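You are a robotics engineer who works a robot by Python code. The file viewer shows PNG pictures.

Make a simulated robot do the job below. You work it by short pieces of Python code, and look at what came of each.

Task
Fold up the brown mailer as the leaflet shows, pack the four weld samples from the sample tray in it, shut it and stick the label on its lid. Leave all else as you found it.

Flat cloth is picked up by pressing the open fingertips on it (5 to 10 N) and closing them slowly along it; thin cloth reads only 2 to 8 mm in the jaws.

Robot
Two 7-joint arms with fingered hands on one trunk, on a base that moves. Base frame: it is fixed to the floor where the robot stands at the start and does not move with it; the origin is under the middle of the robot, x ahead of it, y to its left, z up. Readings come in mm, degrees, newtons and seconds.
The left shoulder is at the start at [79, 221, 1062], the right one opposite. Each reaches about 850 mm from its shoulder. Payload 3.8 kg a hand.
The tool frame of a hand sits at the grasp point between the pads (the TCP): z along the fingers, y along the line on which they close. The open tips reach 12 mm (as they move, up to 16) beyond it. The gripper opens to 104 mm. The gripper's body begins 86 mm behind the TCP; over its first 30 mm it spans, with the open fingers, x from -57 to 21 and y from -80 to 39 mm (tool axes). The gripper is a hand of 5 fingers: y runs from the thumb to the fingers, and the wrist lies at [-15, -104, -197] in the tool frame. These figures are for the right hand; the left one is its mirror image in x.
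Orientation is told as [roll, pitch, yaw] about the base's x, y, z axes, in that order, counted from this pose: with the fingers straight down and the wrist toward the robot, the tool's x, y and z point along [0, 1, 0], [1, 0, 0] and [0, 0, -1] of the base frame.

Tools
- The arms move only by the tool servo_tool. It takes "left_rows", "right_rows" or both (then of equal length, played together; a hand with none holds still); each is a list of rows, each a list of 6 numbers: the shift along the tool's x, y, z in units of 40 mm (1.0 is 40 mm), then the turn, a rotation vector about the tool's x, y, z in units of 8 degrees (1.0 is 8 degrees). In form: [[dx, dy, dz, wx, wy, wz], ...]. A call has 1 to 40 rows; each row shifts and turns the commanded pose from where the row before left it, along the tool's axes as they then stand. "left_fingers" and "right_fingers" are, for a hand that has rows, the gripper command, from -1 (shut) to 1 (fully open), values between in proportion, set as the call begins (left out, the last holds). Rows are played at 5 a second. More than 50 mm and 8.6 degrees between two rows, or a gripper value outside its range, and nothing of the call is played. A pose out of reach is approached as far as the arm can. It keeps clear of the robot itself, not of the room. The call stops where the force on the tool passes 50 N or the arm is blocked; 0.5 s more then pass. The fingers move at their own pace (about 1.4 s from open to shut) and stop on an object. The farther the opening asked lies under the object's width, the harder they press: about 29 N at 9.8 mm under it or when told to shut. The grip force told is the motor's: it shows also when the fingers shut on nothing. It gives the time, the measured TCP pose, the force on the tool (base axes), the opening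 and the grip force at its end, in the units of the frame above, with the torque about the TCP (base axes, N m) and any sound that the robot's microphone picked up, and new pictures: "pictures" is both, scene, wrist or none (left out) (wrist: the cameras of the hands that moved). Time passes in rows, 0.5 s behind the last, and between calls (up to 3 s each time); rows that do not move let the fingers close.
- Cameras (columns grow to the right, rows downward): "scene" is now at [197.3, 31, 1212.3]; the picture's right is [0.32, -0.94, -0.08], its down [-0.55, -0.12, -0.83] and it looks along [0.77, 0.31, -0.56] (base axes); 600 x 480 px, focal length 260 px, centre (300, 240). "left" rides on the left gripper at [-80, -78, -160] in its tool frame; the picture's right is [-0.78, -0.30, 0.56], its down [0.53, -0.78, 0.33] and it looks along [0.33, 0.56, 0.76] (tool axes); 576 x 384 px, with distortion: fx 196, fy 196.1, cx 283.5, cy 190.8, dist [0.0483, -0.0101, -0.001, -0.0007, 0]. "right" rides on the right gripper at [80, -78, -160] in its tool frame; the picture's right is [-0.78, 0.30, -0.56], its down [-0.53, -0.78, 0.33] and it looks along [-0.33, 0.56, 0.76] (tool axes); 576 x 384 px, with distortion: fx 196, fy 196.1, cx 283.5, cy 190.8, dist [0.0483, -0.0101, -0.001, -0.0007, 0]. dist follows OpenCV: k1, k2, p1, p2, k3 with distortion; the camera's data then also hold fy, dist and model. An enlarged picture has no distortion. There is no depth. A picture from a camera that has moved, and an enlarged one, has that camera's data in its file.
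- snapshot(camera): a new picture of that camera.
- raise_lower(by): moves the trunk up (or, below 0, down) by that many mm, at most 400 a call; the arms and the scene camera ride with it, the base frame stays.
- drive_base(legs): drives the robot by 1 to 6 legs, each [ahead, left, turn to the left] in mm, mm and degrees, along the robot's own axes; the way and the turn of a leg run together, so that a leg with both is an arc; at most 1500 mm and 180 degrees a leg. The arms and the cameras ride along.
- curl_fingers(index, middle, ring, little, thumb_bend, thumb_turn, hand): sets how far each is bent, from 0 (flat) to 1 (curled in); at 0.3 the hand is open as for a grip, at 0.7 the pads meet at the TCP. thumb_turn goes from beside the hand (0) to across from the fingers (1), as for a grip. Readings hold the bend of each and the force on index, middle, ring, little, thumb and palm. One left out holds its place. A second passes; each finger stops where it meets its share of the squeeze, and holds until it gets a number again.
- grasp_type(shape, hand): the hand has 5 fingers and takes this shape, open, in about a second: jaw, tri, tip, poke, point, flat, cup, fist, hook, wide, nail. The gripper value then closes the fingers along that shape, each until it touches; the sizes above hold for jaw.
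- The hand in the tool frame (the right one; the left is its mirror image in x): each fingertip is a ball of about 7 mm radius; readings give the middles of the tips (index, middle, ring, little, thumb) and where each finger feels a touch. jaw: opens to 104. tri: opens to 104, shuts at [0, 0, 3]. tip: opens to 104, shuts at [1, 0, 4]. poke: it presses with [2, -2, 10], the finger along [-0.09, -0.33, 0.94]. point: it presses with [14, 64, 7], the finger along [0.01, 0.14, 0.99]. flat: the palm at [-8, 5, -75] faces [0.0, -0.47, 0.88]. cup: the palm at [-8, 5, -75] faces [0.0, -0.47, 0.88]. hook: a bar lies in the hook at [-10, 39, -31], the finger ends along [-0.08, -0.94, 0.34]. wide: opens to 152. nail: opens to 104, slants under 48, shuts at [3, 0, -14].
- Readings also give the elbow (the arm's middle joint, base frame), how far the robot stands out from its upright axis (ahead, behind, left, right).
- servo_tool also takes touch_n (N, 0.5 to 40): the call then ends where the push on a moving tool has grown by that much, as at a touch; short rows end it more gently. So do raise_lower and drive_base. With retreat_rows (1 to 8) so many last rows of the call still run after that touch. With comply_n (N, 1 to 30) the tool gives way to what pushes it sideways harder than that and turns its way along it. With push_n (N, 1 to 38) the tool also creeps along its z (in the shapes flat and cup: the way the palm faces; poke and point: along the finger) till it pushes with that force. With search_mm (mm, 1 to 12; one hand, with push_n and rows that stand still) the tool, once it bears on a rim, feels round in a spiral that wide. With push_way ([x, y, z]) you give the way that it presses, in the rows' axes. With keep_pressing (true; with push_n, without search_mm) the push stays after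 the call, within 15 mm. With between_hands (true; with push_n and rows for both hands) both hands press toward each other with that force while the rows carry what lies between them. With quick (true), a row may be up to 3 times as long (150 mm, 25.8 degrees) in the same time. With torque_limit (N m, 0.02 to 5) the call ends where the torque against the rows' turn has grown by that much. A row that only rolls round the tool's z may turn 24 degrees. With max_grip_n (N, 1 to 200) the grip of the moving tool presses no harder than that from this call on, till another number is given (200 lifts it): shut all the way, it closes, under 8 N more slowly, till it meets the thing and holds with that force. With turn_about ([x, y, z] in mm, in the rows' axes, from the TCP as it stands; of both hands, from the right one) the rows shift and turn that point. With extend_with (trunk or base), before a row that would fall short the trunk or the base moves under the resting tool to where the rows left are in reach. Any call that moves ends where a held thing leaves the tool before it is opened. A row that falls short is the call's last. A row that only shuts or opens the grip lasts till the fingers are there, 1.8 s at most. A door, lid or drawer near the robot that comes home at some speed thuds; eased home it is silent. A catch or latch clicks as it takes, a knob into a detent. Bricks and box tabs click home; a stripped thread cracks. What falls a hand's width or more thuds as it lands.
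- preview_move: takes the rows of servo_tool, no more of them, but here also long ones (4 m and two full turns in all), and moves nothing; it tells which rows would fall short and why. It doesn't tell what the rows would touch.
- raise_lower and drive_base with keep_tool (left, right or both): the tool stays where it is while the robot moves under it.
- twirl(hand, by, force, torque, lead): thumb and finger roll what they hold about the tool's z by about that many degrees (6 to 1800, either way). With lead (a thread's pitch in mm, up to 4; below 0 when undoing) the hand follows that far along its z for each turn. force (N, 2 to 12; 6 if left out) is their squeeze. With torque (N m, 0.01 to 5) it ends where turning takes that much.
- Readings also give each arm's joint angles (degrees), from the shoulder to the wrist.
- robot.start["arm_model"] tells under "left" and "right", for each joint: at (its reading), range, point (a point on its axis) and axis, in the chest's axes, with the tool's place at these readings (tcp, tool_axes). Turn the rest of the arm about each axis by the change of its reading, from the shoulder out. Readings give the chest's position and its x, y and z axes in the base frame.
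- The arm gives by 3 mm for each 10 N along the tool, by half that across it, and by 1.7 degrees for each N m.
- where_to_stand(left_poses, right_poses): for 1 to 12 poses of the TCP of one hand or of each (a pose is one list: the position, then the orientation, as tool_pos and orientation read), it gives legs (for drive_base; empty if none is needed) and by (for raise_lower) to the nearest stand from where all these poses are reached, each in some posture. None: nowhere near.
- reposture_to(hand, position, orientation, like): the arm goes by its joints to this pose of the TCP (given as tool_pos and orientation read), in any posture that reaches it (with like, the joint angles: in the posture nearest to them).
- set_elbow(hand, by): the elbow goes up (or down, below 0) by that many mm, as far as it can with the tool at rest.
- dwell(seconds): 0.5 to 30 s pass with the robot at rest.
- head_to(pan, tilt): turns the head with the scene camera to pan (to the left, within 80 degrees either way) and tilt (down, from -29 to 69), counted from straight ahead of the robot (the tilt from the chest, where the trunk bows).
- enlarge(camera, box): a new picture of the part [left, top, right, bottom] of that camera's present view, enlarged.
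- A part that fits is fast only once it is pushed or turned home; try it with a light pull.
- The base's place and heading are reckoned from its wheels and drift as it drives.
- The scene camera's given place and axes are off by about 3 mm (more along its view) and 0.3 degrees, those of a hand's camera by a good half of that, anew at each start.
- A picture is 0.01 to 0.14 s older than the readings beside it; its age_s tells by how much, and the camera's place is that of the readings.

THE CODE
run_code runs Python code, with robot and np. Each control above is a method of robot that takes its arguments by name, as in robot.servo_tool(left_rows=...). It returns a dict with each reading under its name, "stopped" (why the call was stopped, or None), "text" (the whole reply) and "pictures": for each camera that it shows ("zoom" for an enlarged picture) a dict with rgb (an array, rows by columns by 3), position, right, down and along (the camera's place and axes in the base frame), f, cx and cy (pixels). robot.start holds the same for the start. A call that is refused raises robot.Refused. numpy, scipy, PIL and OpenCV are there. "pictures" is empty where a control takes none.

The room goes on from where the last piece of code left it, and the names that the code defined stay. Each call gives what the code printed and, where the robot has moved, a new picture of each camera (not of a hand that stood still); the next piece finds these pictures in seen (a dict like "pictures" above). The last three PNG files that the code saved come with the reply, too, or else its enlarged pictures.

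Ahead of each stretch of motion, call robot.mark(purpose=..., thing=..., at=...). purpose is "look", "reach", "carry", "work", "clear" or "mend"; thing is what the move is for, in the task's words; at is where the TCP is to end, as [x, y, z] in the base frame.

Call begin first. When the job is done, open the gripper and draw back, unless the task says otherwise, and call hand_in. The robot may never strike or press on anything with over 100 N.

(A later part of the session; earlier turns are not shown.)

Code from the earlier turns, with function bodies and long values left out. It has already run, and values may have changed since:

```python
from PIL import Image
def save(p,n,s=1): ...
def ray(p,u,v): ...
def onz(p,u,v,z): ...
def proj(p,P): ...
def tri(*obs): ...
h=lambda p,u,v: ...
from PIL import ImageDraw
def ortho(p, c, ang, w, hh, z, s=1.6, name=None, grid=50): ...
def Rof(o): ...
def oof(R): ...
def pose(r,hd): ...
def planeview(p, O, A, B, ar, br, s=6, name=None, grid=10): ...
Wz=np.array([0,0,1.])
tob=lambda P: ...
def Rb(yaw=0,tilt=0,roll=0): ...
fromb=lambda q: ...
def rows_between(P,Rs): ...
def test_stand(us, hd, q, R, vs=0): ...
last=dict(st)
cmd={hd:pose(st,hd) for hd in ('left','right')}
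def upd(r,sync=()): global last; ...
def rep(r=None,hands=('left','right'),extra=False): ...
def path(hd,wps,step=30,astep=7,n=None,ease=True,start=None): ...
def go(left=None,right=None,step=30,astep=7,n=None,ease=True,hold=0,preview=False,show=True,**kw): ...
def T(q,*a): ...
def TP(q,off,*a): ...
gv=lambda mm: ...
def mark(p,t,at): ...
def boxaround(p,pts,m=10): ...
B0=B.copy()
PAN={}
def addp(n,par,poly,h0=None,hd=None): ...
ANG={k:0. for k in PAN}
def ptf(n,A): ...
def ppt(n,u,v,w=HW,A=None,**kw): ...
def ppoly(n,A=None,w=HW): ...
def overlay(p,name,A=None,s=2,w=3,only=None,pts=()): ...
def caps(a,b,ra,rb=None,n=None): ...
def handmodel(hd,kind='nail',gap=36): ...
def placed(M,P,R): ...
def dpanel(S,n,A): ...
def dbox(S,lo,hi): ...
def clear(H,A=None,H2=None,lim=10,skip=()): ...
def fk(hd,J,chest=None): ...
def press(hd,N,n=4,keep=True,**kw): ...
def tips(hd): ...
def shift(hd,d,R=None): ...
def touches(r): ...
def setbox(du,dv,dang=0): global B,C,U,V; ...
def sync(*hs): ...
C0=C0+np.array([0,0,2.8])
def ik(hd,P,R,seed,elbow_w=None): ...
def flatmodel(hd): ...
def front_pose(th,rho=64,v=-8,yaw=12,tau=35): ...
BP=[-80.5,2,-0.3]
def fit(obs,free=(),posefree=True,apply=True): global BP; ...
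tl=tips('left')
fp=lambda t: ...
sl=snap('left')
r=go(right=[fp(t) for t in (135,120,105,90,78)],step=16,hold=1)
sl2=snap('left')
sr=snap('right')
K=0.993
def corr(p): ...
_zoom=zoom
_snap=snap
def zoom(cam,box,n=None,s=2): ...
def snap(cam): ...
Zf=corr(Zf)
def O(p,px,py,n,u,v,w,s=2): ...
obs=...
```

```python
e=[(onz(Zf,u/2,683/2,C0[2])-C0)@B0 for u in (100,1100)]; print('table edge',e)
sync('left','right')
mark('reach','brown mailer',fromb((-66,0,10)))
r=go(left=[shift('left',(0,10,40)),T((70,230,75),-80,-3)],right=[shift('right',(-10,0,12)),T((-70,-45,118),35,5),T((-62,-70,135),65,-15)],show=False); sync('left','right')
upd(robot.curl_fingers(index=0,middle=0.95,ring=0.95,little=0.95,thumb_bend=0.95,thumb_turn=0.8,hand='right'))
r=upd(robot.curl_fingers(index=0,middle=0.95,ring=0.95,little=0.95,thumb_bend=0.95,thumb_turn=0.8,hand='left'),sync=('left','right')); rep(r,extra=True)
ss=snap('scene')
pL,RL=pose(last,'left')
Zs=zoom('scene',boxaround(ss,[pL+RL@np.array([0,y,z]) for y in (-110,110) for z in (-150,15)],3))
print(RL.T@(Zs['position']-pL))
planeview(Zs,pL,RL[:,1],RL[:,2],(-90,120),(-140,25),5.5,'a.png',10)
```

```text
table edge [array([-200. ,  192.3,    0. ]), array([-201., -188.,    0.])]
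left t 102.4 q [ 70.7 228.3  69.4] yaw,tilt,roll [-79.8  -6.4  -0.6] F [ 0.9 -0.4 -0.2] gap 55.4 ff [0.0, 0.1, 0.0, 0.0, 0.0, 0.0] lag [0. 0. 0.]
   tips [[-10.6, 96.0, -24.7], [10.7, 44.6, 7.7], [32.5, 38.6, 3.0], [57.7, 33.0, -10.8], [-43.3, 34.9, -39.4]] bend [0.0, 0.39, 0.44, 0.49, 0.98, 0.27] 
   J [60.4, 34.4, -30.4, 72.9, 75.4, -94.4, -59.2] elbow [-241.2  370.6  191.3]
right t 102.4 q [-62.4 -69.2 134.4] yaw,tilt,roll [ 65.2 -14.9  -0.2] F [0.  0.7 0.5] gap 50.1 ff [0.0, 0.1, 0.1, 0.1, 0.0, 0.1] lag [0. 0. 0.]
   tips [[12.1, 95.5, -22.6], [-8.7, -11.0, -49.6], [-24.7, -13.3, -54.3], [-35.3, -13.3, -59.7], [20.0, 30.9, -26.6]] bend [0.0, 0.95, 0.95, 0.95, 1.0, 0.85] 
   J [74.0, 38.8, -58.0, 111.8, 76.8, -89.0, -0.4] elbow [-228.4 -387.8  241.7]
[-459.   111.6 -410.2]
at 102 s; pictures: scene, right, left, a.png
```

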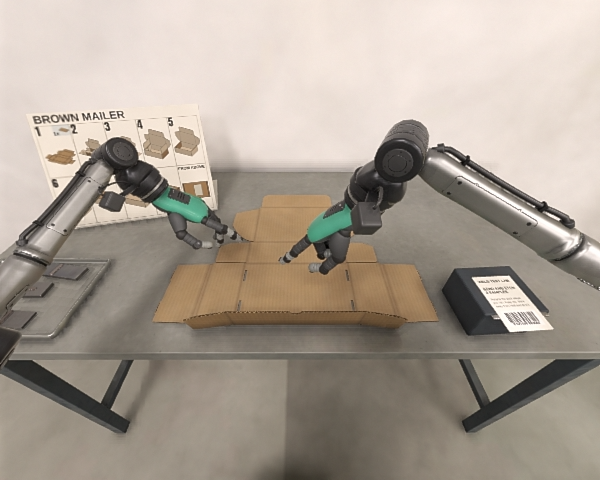

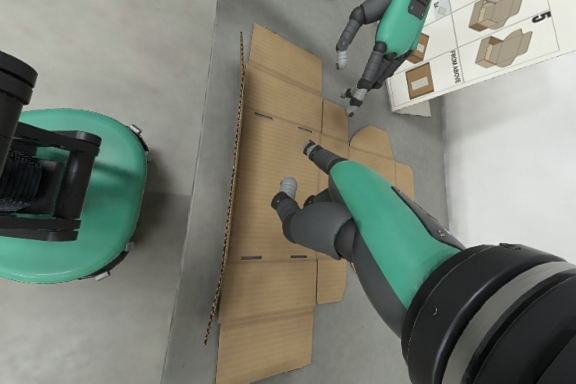

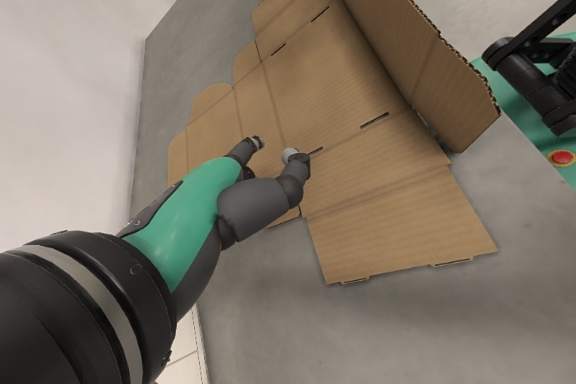

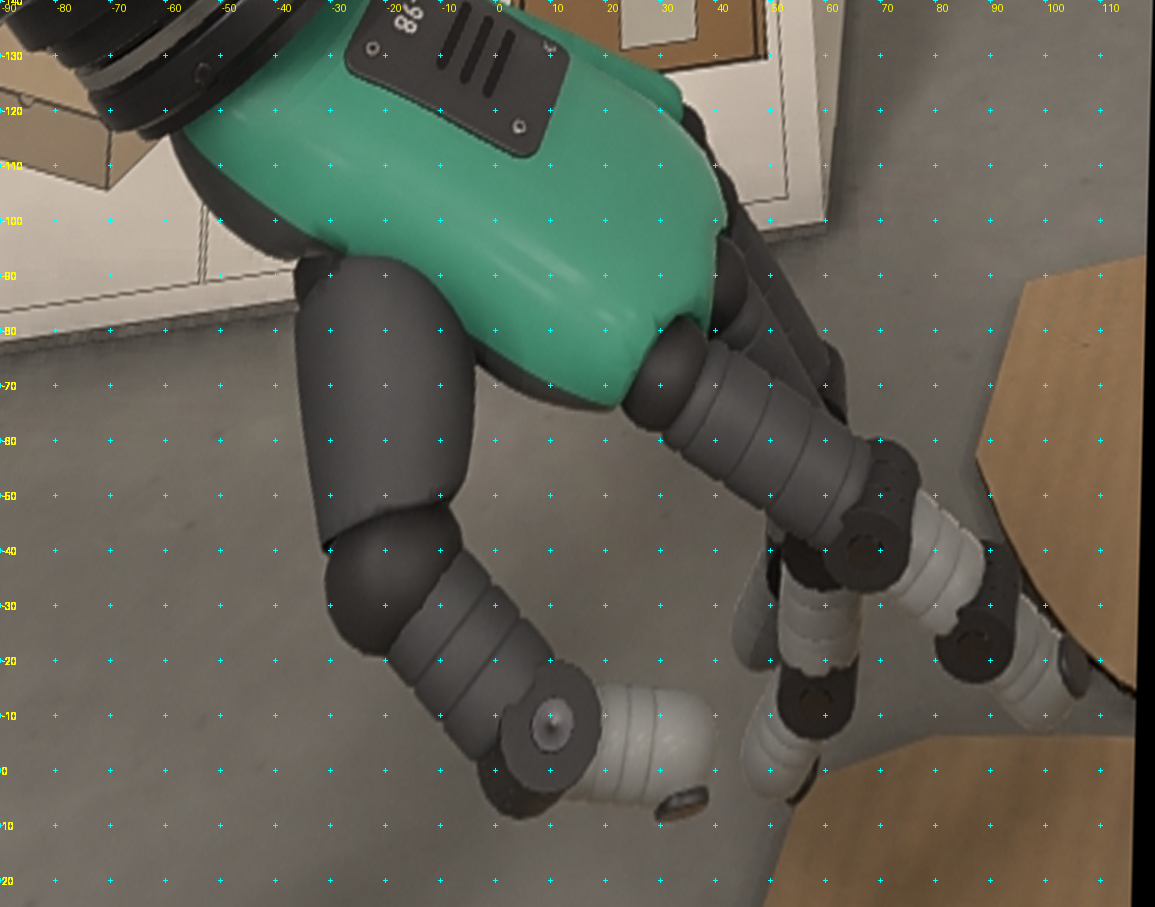

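```python
def pointmodel(hd):
    M=handmodel('right'); M={k:M[k] for k in ('wrist','cam','palm','others')}
    M['index']=caps((10,30,-72),(11.5,95.5,-23),10,7)
    M['thumb']=np.vstack([caps((5,-22,-90),(20,-18,-48),16,14),caps((20,-18,-48),(26,6,-25),12,10),caps((26,6,-25),(20,31,-27),10,7.5)])
    if hd=='left': M={k:v*np.array([-1,1,1,1]) for k,v in M.items()}
    return M
PR=pointmodel('right'); PL=pointmodel('left'); IR=np.array([11.5,95.5,-23.]); IL=IR*[-1,1,1]
def drawhand(p,H,name,s=2):
    I=Image.fromarray(p['rgb']); I=I.resize((int(I.width*s),int(I.height*s)),Image.LANCZOS); d=ImageDraw.Draw(I)
    for S in H.values():
        for q in S:
            P=fromb(q[:3]); z=(P-p['position'])@p['along']
            if z<40: continue
            x,y=(proj(p,P)[0]+.5)*s; rr=q[3]*p['f']/z*s; d.ellipse([x-rr,y-rr,x+rr,y+rr],outline=(255,255,0))
    I.save(name)
Zr=zoom('scene',[260,110,430,290]); drawhand(Zr,placed(PR,*pose(last,'right')),'a.png')
H=placed(PR,*pose(last,'right')); drawhand(snap('right'),{k:H[k] for k in ('index','thumb','others')},'b.png')
for yaw in (80,95,105):
    for roll in (0,-10,10):
        print(yaw,roll,clear(placed(PR,*TP((-69,0,10),IR,yaw,-32,roll)),lim=10))
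```

```text
80 0 [(-11, 'thumb', 'front'), (0, 'index', 'base'), (5, 'index', 'front')]
80 -10 [(-11, 'thumb', 'front'), (0, 'index', 'base'), (5, 'index', 'front')]
80 10 [(-11, 'thumb', 'front'), (0, 'index', 'base'), (5, 'index', 'front')]
95 0 [(0, 'index', 'base'), (5, 'index', 'front'), (7, 'thumb', 'front')]
95 -10 [(0, 'index', 'base'), (5, 'index', 'front'), (6, 'thumb', 'front')]
95 10 [(0, 'index', 'base'), (5, 'index', 'front'), (8, 'thumb', 'front')]
105 0 [(0, 'index', 'base'), (5, 'index', 'front')]
105 -10 [(0, 'index', 'base'), (5, 'index', 'front')]
105 10 [(0, 'index', 'base'), (5, 'index', 'front')]
at 102 s; pictures: a.png, b.png
```

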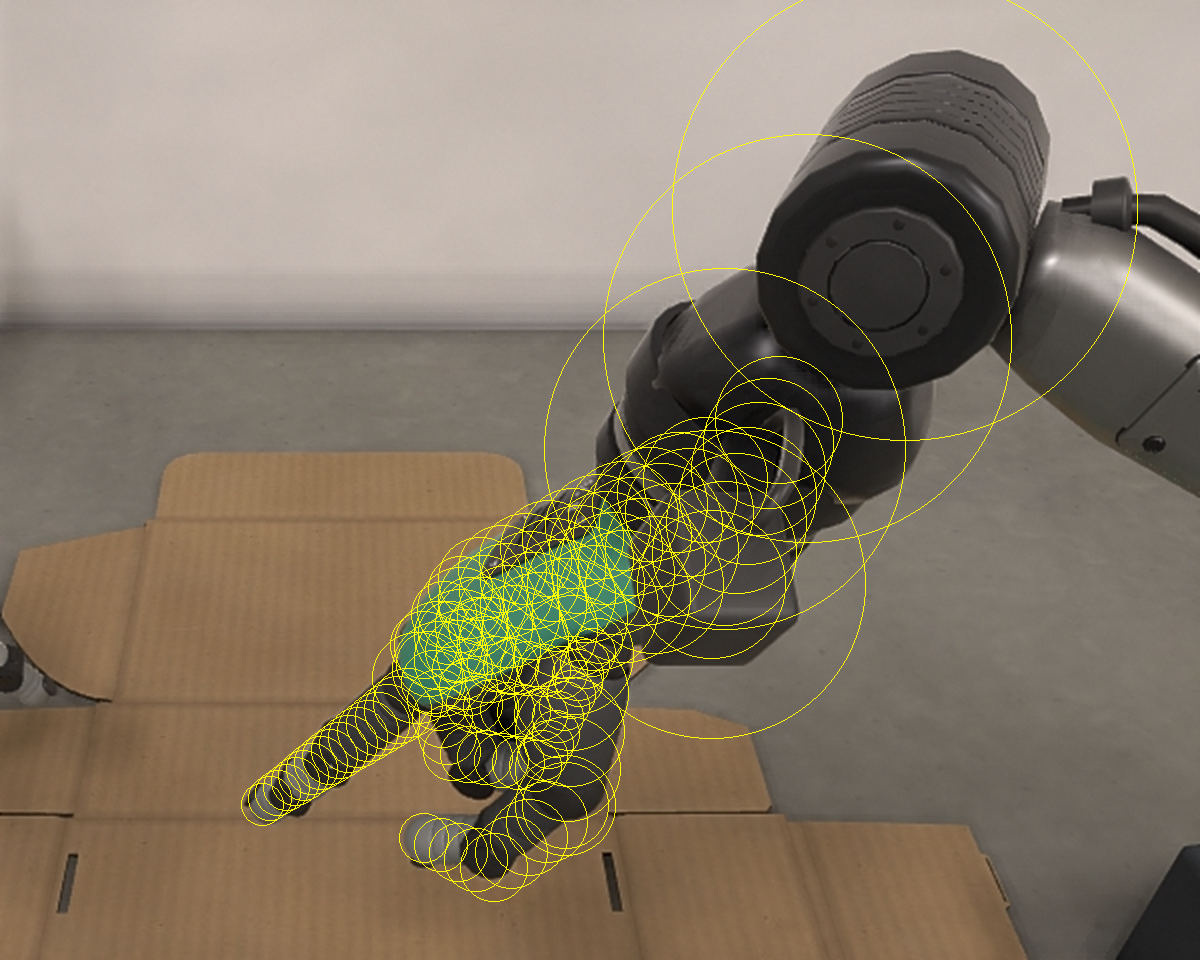

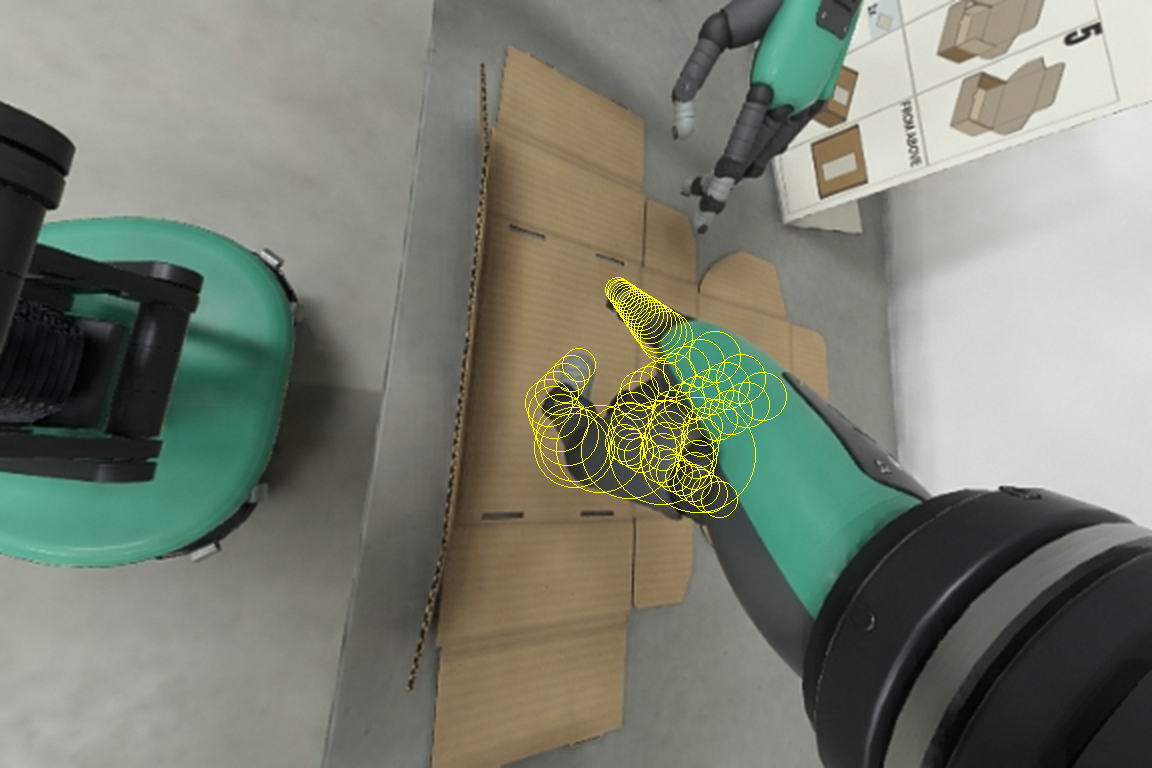

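```python
Rin=TP((-64,0,15),IR,100,-32); Lw=TP((88,222,60),IL,-78,-3)
Rw=[TP((-52,5,85),IR,92,-28),Rin]
r=go(left=[Lw],right=Rw+[TP((-174,0,15),IR,100,-32)],preview=True)
mark('reach','front wall of the brown mailer',Rin[0])
r=go(left=[Lw],right=Rw,step=20,show=False); rep(r,extra=True); sync('left')
mark('carry','brown mailer',TP((-174,0,15),IR,100,-32)[0])
r=go(right=[TP((-174,0,15),IR,100,-32)],step=14); touches(r); print(tips('right')[0])
BP=[BP[0]-99,BP[1],BP[2]]; setbox(*BP)
ss=snap('scene'); overlay(ss,'a.png'); sr=snap('right'); overlay(sr,'b.png'); sl=snap('left'); overlay(sl,'c.png')
```

```text
12 rows: every row is in reach
left fingertips at the last pose, as now bent (base frame): [[662.0, 573.0, 863.0], [661.0, 631.0, 832.0], [678.0, 644.0, 838.0], [700.0, 659.0, 852.0], [609.0, 616.0, 881.0]]
right fingertips at the last pose, as now bent (base frame): [[450.0, 303.0, 815.0], [497.0, 240.0, 893.0], [511.0, 245.0, 899.0], [520.0, 253.0, 904.0], [461.0, 251.0, 851.0]]
  > left joints allow a turn about the tool's z of: [40.0, -160.0]
  > right joints allow a turn about the tool's z of: [100.0, -130.0]
left t 104.7 q [ 78.5 320.   43.5] yaw,tilt,roll [-78.1  -2.9   0.4] F [-0.6 -0.8  0.3] gap 51.4 ff [0.0, 0.0, 0.0, 0.0, 0.0, 0.0] lag [ 0.7 -1.2 -1.5]
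   tips [[-10.6, 96.0, -24.7], [9.7, -16.8, -40.2], [24.1, -19.4, -45.1], [38.9, -19.2, -42.2], [-20.5, 31.2, -27.1]] bend [0.0, 0.91, 0.91, 0.87, 0.99, 0.85] 
   J [59.5, 38.9, -25.8, 60.7, 78.7, -93.3, -74.2] elbow [-251.9  390.3  196. ]
right t 104.7 q [-34.5 -91.3  46.1] yaw,tilt,roll [100.  -32.2   0. ] F [-0.4  0.8  0.4] gap 50.8 ff [0.0, 0.1, 0.1, 0.0, 0.0, 0.0] lag [-2.   1.6  0. ]
   tips [[11.3, 96.5, -25.9], [-8.7, -11.0, -49.6], [-24.7, -13.3, -54.3], [-35.3, -13.3, -59.7], [20.0, 30.9, -26.6]] bend [0.0, 0.95, 0.95, 0.95, 1.0, 0.85] 
   J [76.5, 29.6, -71.9, 95.7, 73.9, -94.2, -38.4] elbow [-203.  -345.4  233.6]
  > right joints allow a turn about the tool's z of: [80.0, -170.0]
right t 107.2 q [-146.2  -90.5   46.5] yaw,tilt,roll [100.  -32.2   0.1] F [0.  0.5 0. ] gap 54.2 ff [0.3, 0.0, 0.0, 0.0, 0.0, 0.0] lag [-0.3  0.7 -0.4]
['right_touch: [[25.5, 107.0, -31.4], -, -, -, -]']
[-182.4    6.1   19. ]
at 107 s; pictures: scene, right, left, a.png, b.png, c.png
```

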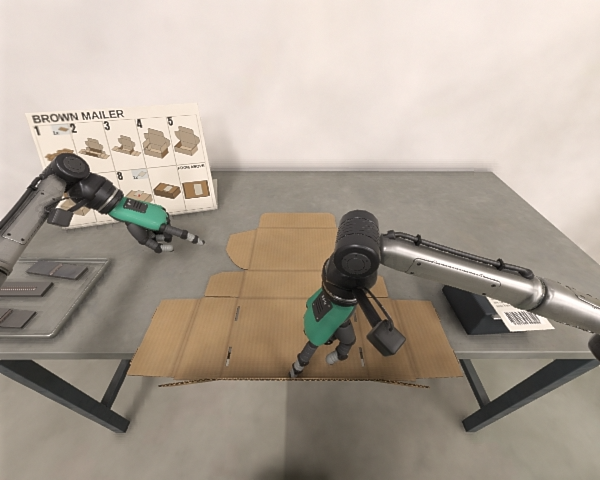

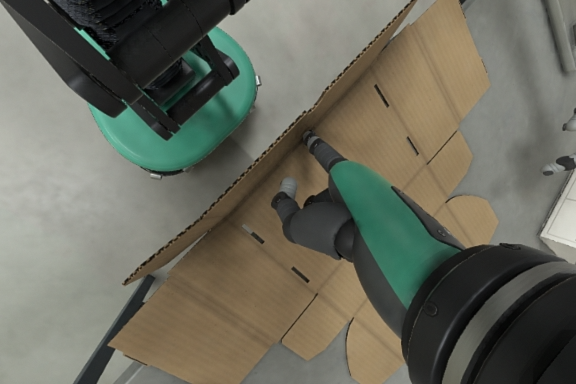

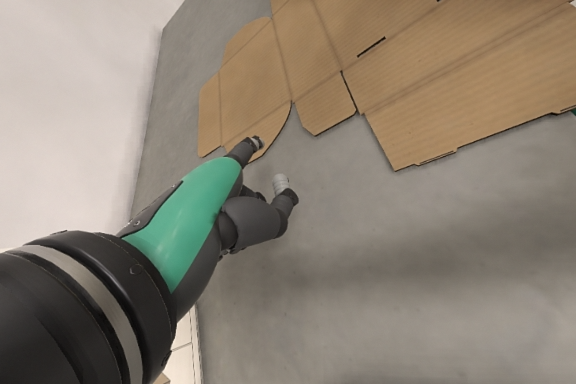

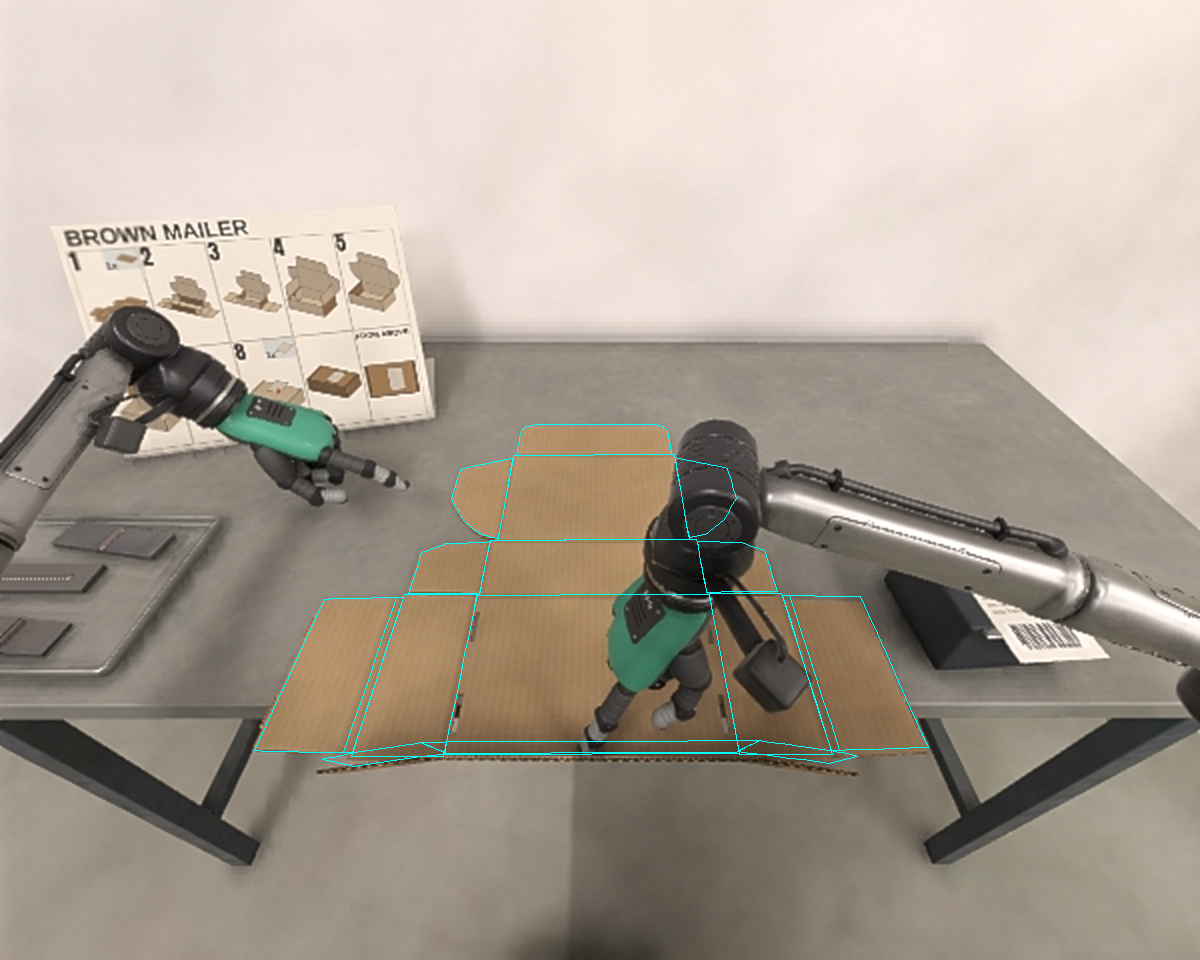

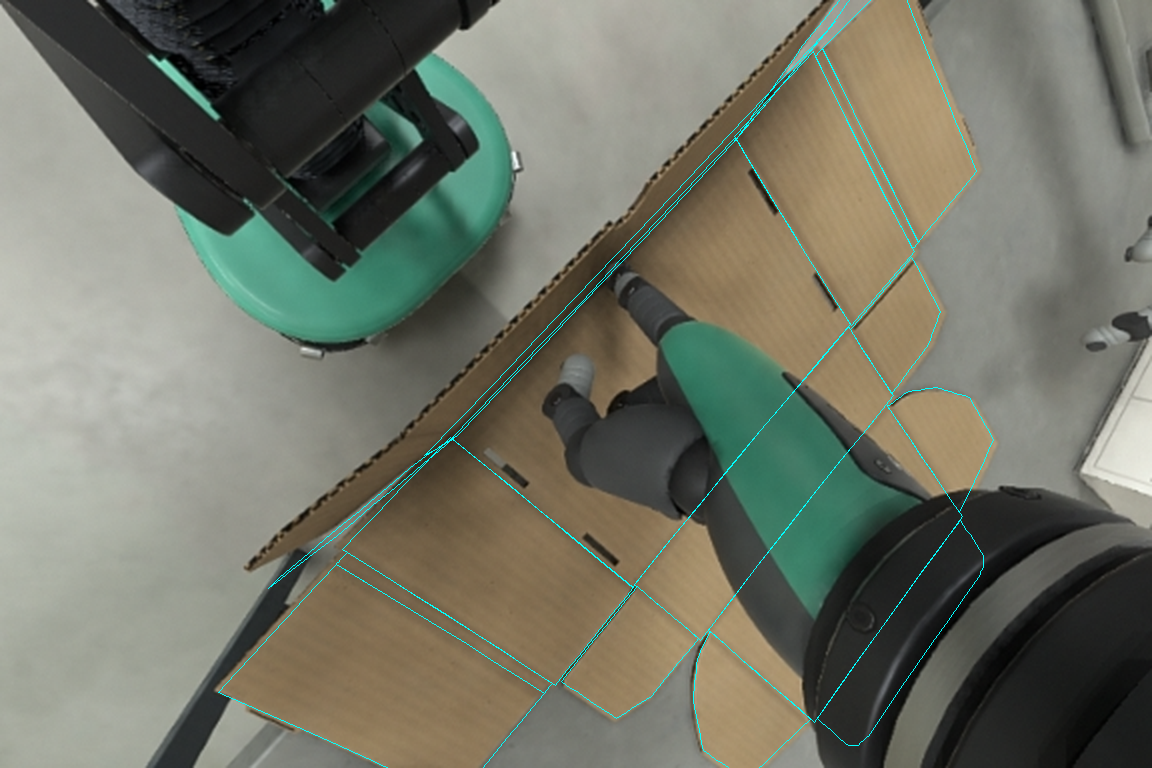

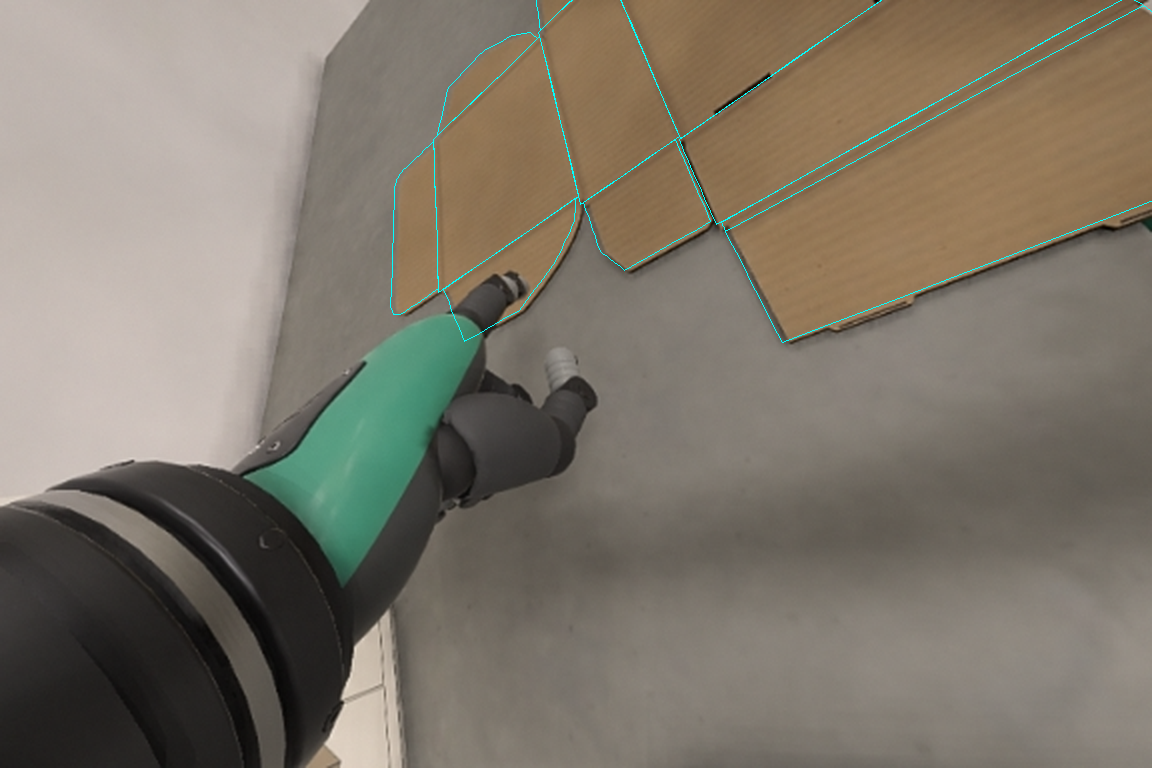

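```python
print(last['right_fingertips'],last['left_fingertips'],last['right_bend'])
Zf=zoom('scene',[150,290,440,400],'a.png')
```

```text
[[19.0, 100.5, -30.7], [-8.7, -11.0, -49.6], [-24.7, -13.3, -54.3], [-35.3, -13.3, -59.7], [20.0, 30.9, -26.6]] [[-10.6, 96.0, -24.7], [10.2, -12.0, -49.3], [23.5, -14.5, -53.3], [41.3, -15.3, -58.6], [-20.5, 31.2, -27.1]] [0.0, 0.95, 0.95, 0.95, 1.0, 0.85]
at 107 s; pictures: a.png
```

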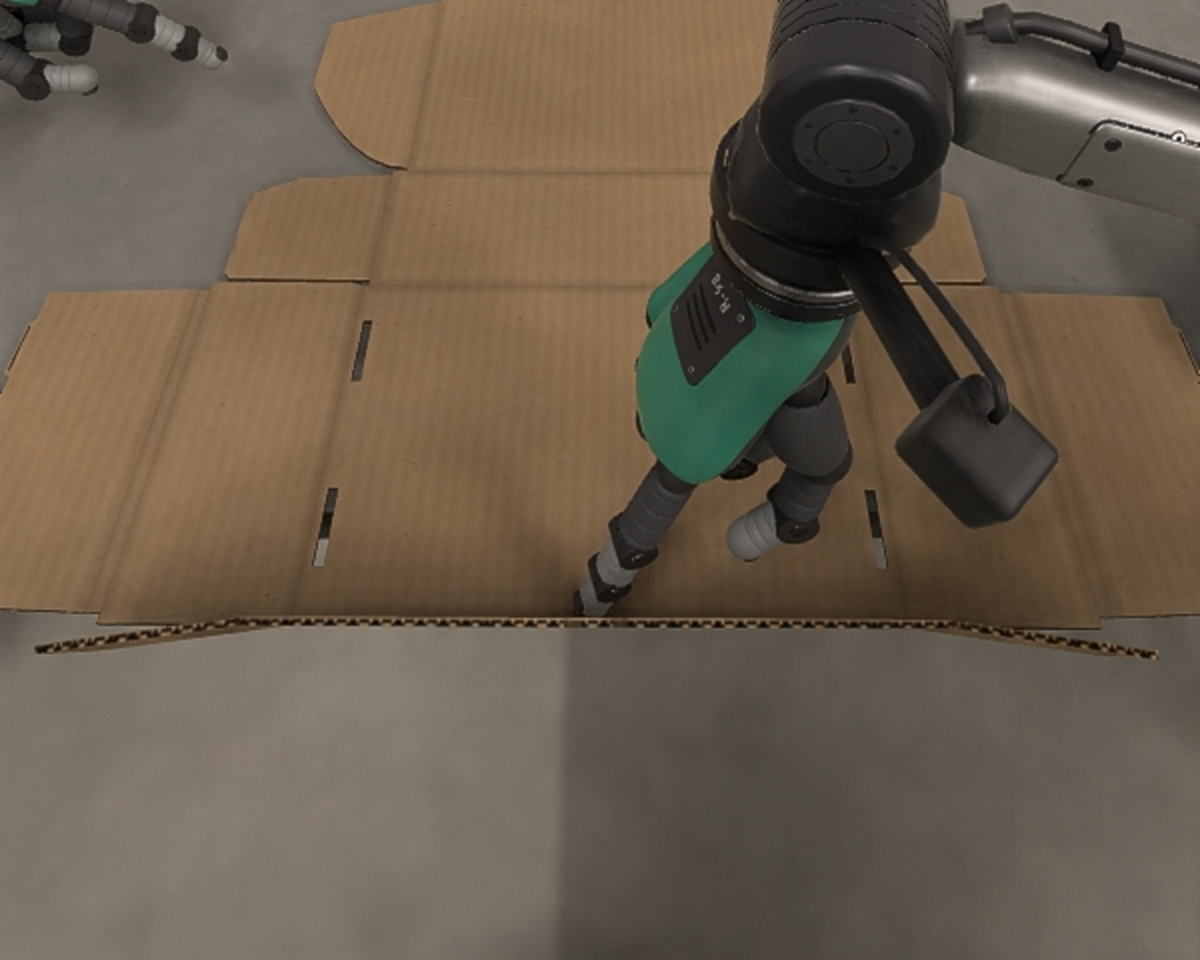

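```python
obs=[O(Zf,232,620,'front',-159.5,123,1.5),O(Zf,955,626,'front',-159.5,-123,1.5),O(Zf,36,650,'feL',-141,200,1.5),O(Zf,1158,655,'feR',-141,-200,1.5),
O(Zf,362,350,'base',43,119.5,3),O(Zf,325,527,'base',-43,119.5,3),O(Zf,876,529,'base',-43,-119.5,3),O(Zf,1162,298,'siR',77,-288,3),O(Zf,49,294,'siL',77,288,3),
O(sr,247,568,'feR',-141,-200,1.5),O(sr,601,549,'base',43,-119.5,3),O(sr,507,467,'base',-43,-119.5,3)]
fit(obs,['front','feL','feR'])
```

```text
pose [-165.8    1.6   -0.3] {'front': np.float64(69.9), 'feL': np.float64(-6.8), 'feR': np.float64(-6.5)} res [2.2 1.1 0.  1.1 0.3 0.8 0.9 1.8 1.1 1.2 2.8 2. ]
at 107 s; pictures: none, as the robot has not moved
```

```python
IR=np.array([18.5,100,-30.5]); PR['index']=caps((10,30,-72),IR,10,7); IL=np.array([-10.6,96,-24.7])
mark('work','brown mailer',TP((-71,5,-5),IR,100,-32)[0])
Lw=TP((190,205,20),IL,-80,-4)
print(clear(placed(PL,*Lw),lim=12))
r=go(left=[Lw],right=[TP((-70,5,14),IR,100,-32)],n=4,show=False)
r=go(right=[TP((-71,5,-6),IR,100,-32)],n=7,hold=1); touches(r); print(tips('right')[0],tips('left')[[0,4]])
sl=snap('left'); save(sl,'a.png',2)
```

```text
[]
  > right joints allow a turn about the tool's z of: [80.0, -170.0]
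right t 110.6 q [-35.  -91.7  22.1] yaw,tilt,roll [100.4 -31.5   0.3] F [-1.7 -1.5  3.8] gap 51.1 ff [3.3, 0.0, 0.0, 0.0, 0.1, 0.1] lag [-0.3  0.5 -1. ]
['right_touch: [[6.7, 101.3, -22.9], -, -, -, -]']
[-62.8   1.   -7. ] [[189.6 204.   19.3]
 [168.7 265.8  25.9]]
at 111 s; pictures: scene, right, left, a.png
```

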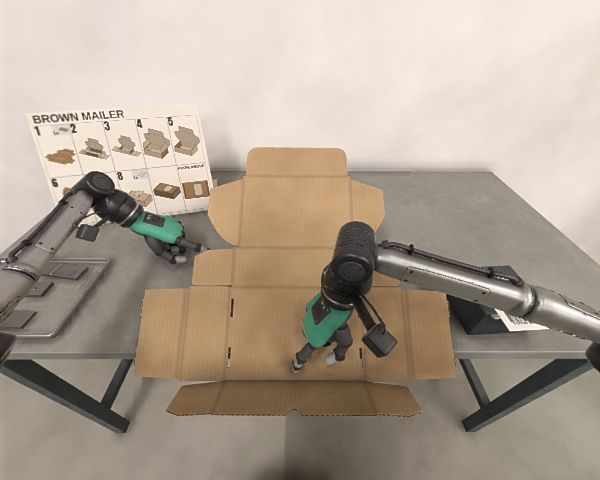

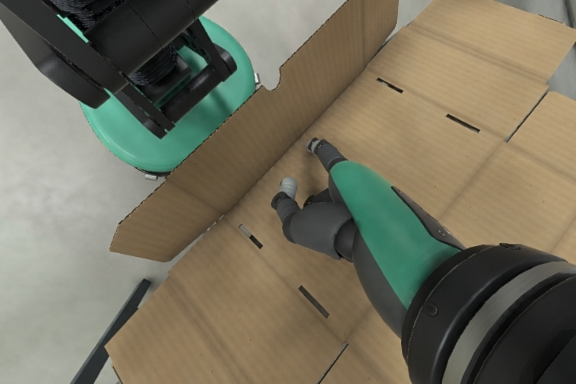

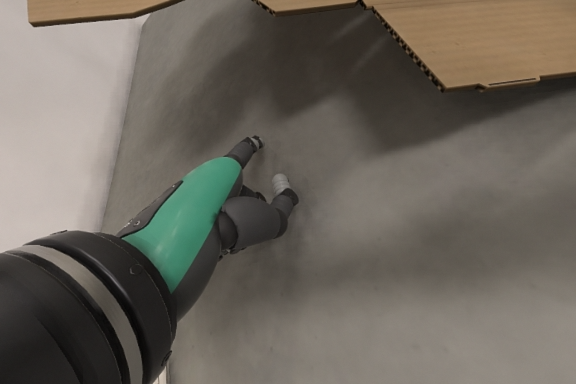

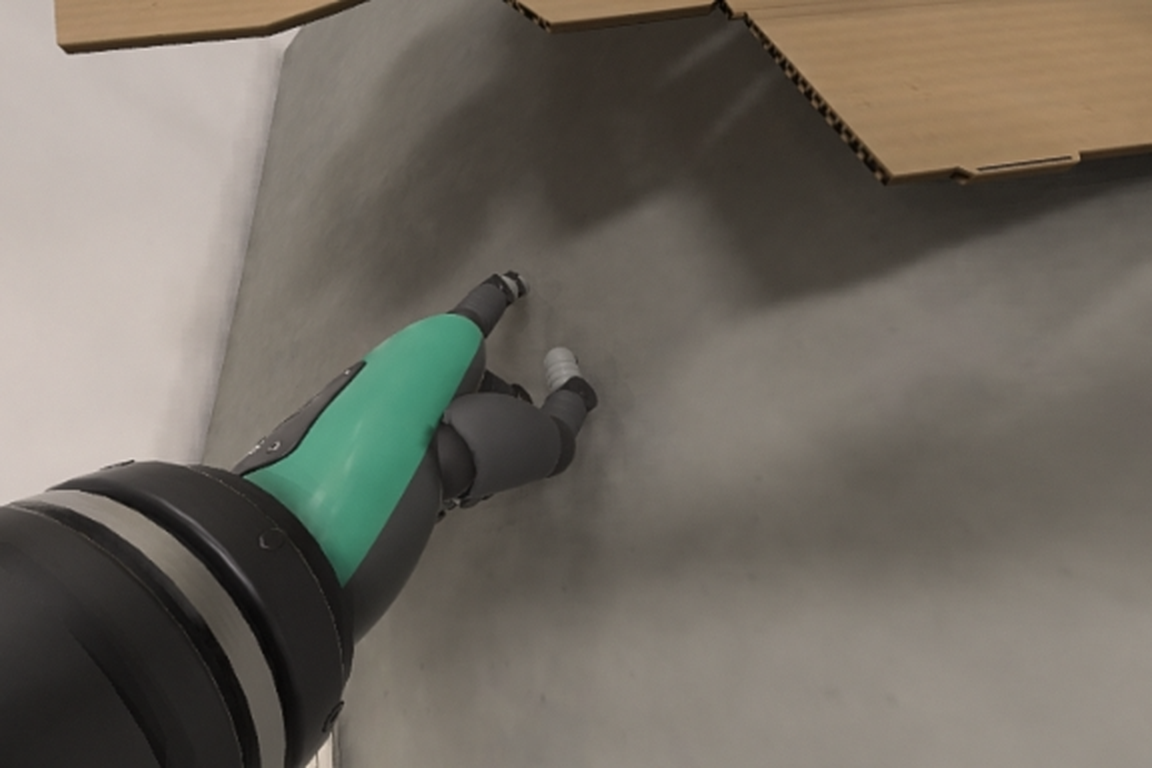

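```python
IR=np.array([11.5,99,-28.]); PR['index']=caps((10,30,-72),IR,10,7)
def back_pose(th,rho=118,v=92,lid=8):
    A=dict(ANG,back=th,lid=lid)
    return TP(ppt('lid',80.4+rho,v,-7.5,A),IL,np.interp(th,[20,90],[-80,-90]),np.interp(th,[20,90,140],[12,5,0]))
for th in (20,45,70,90,110,125,140):
    print(th,clear(placed(PL,*back_pose(th)),dict(ANG,back=th,lid=8),lim=8))
best=[]
for u in (5,20):
  for v in (-40,-80,-105):
    for yaw in (30,50,70,90):
        for tau in (-25,-15,-5):
            H=placed(PR,*TP((u,v,10),IR,yaw,tau)); mx=0
            for th in range(90,150,5):
                c=[x for x in clear(H,dict(ANG,back=th,lid=8),lim=4,skip=('base',)) if x[2] not in('table',)]
                if c: break
                mx=th
            best.append((mx,u,v,yaw,tau,c[:1]))
for b in sorted(best,key=lambda b:-b[0])[:14]: print(b)
```

```text
20 [(-10, 'others', 'leL'), (-8, 'index', 'leL'), (-8, 'index', 'lid'), (-7, 'palm', 'leL'), (2, 'thumb', 'leL'), (4, 'thumb', 'beL')]
45 [(-12, 'palm', 'leL'), (-9, 'index', 'leL'), (-9, 'others', 'leL'), (-8, 'index', 'lid'), (-6, 'thumb', 'leL'), (8, 'thumb', 'beL')]
70 [(-13, 'palm', 'leL'), (-11, 'index', 'leL'), (-7, 'thumb', 'leL'), (-4, 'index', 'lid'), (5, 'others', 'leL')]
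90 [(-8, 'thumb', 'leL'), (-1, 'index', 'lid'), (1, 'index', 'leL'), (4, 'palm', 'leL')]
110 [(-9, 'thumb', 'leL'), (-1, 'index', 'lid'), (4, 'index', 'leL')]
125 [(-10, 'thumb', 'leL'), (-1, 'index', 'lid'), (7, 'index', 'leL')]
140 [(-7, 'thumb', 'leL'), (-1, 'index', 'lid')]
(115, 5, -105, 50, -15, [(-4, 'wrist', 'leR')])
(115, 20, -80, 30, -15, [(-8, 'wrist', 'leR')])
(115, 20, -105, 30, -15, [(-5, 'wrist', 'leR')])
(110, 5, -40, 50, -15, [(-9, 'wrist', 'leR')])
(110, 5, -80, 30, -25, [(-6, 'wrist', 'leR')])
(110, 5, -80, 50, -15, [(-6, 'wrist', 'leR')])
(110, 5, -105, 30, -25, [(-3, 'wrist', 'leR')])
(110, 5, -105, 70, -15, [(4, 'palm', 'beR')])
(110, 20, -40, 30, -15, [(0, 'wrist', 'tuck')])
(110, 20, -40, 50, -5, [(0, 'wrist', 'leR')])
(110, 20, -105, 50, -15, [(-1, 'wrist', 'leR')])
(105, 5, -40, 30, -25, [(-12, 'wrist', 'tuck')])
(105, 5, -80, 50, -25, [(-14, 'wrist', 'leR')])
(105, 5, -105, 50, -25, [(-10, 'wrist', 'leR')])
at 111 s; pictures: none, as the robot has not moved
```

```python
def back_pose(th,rho=118,v=104,lid=4):
    A=dict(ANG,back=th,lid=lid)
    return TP(ppt('lid',80.4+rho,v,-7.5,A),IL,np.interp(th,[20,60,90],[-80,-90,-98]),np.interp(th,[20,90,140],[14,8,0]))
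mark('reach','back wall of the brown mailer',back_pose(22)[0])
r=go(left=[TP((196,180,36),IL,-80,8),back_pose(22)],step=20); touches(r); print(tips('left')[[0,4]])
Rh1=TP((18,-55,8),IR,55,-22)
print(clear(placed(PR,*Rh1),dict(ANG,back=85),lim=10))
mark('work','brown mailer',Rh1[0])
r=go(right=[TP((-68,4,10),IR,100,-32),TP((-62,0,32),IR,97,-32)],n=6); touches(r)
r=go(right=[TP((-20,-30,55),IR,75,-27),TP((18,-55,42),IR,55,-22)],step=25); touches(r)
overlay(snap('scene'),'a.png',dict(ANG,back=0))
```

```text
> left joints allow a turn about the tool's z of: [30.0, -220.0]
left t 112.5 q [188.1 192.3  -6.9] yaw,tilt,roll [-80.4  13.7  -0.2] F [0.1 0.3 0.8] gap 51.4 ff [0.1, 0.0, 0.0, 0.0, 0.1, 0.0] lag [ 0.6 -0.5  0.1]
['right_touch: [[9.0, 99.4, -21.0], -, -, -, -]']
[[192.3 104.4  39.9]
 [171.9 165.4  26.9]]
[(-2, 'index', 'base')]
  > right joints allow a turn about the tool's z of: [170.0, -170.0]
right t 114.2 q [-37.3 -96.4  60.6] yaw,tilt,roll [ 97.  -32.    0.2] F [-0.2  0.   0.1] gap 51.0 ff [0.1, 0.0, 0.0, 0.0, 0.0, 0.0] lag [-1.3 -0.3  0.1]
['left_touch: [[-11.8, 48.6, -76.0], -, -, -, -]']
  > right joints allow a turn about the tool's z of: [150.0, -190.0]
right t 116.5 q [ -29.2 -145.8   53.4] yaw,tilt,roll [ 54.9 -22.2  -0.3] F [-0.4 -0.2 -0.6] gap 51.0 ff [0.0, 0.1, 0.0, 0.1, 0.0, 0.0] lag [-2.1  0.4 -0.3]
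['left_touch: [[-11.7, 54.8, -70.8], -, -, -, -]']
at 117 s; pictures: scene, right, left, a.png
```

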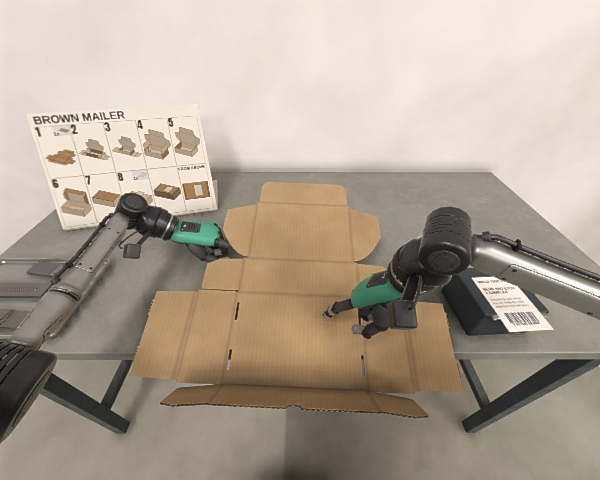

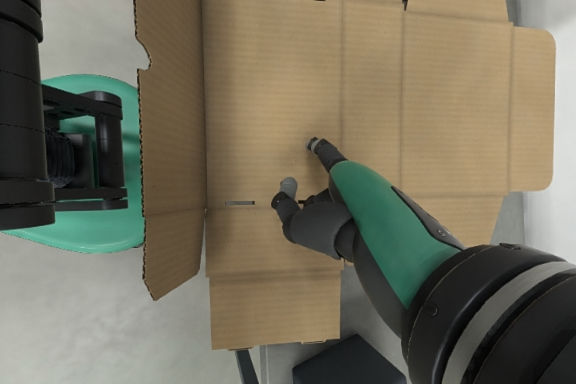

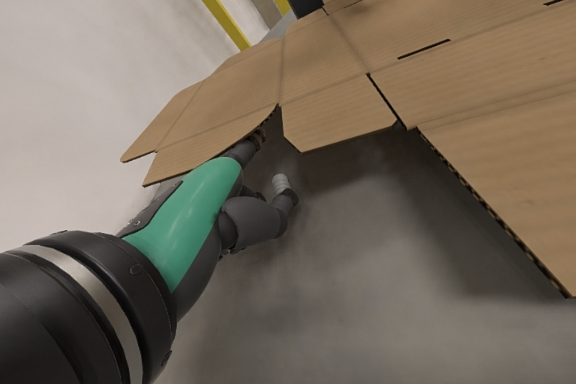

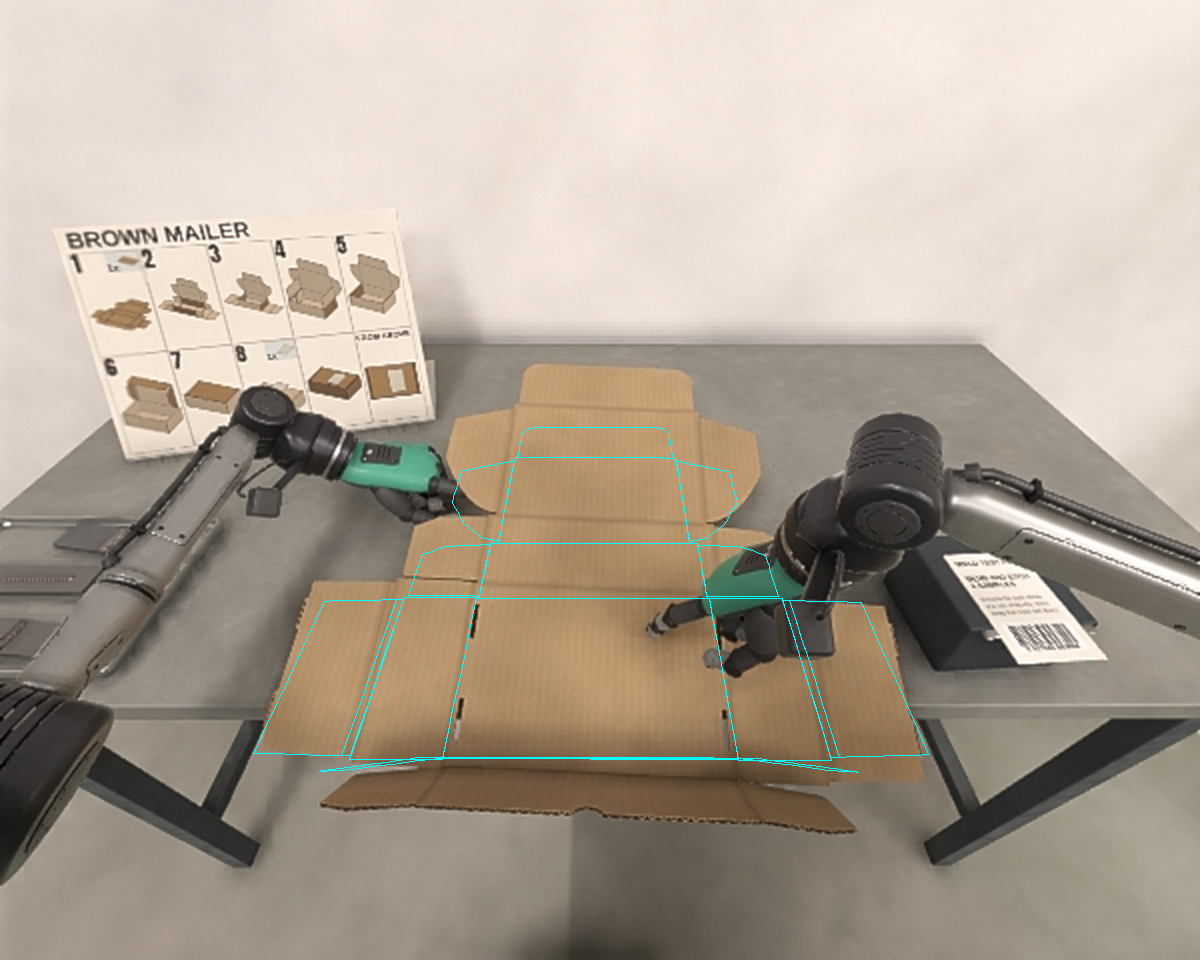

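```python
dn=[float(x) for x in cmd['right'][1].T@(-Wz)]
r=go(right=[TP((14,-55,6),IR,55,-22)],n=8,ease=False,touch_n=14); touches(r); rep(r,('left',)); print(tips('right')[0])
ss=snap('scene'); Zf=zoom('scene',[120,170,480,420],'a.png'); sr=snap('right'); save(sr,'b.png',2); sl=snap('left'); save(sl,'c.png',2)
```

```text
> right joints allow a turn about the tool's z of: [160.0, -190.0]
right t 118.9 q [ -32.6 -143.7   20.8] yaw,tilt,roll [ 54.7 -20.3  -0.1] F [ 0.5 -0.1 10. ] gap 53.6 ff [9.3, 0.0, 0.0, 0.1, 0.1, 0.2] lag [-2.6 -1.7 -3.7]
['left_touch: [[-15.2, 54.6, -65.8], -, -, -, -]', 'right_touch: [[12.9, 100.0, -25.3], -, -, -, -]']
  > right joints allow a turn about the tool's z of: [160.0, -190.0]
left t 118.9 q [188.8 192.8  -8.3] yaw,tilt,roll [-80.2  13.7  -0.3] F [ 1.2  1.7 -2.1] gap 42.9 ff [3.1, 0.0, 0.0, 0.0, 0.0, 0.1] lag [-0.1 -0.9  1.5]
[ 16.9 -52.1  14.3]
at 119 s; pictures: scene, right, left, a.png, b.png, c.png
```

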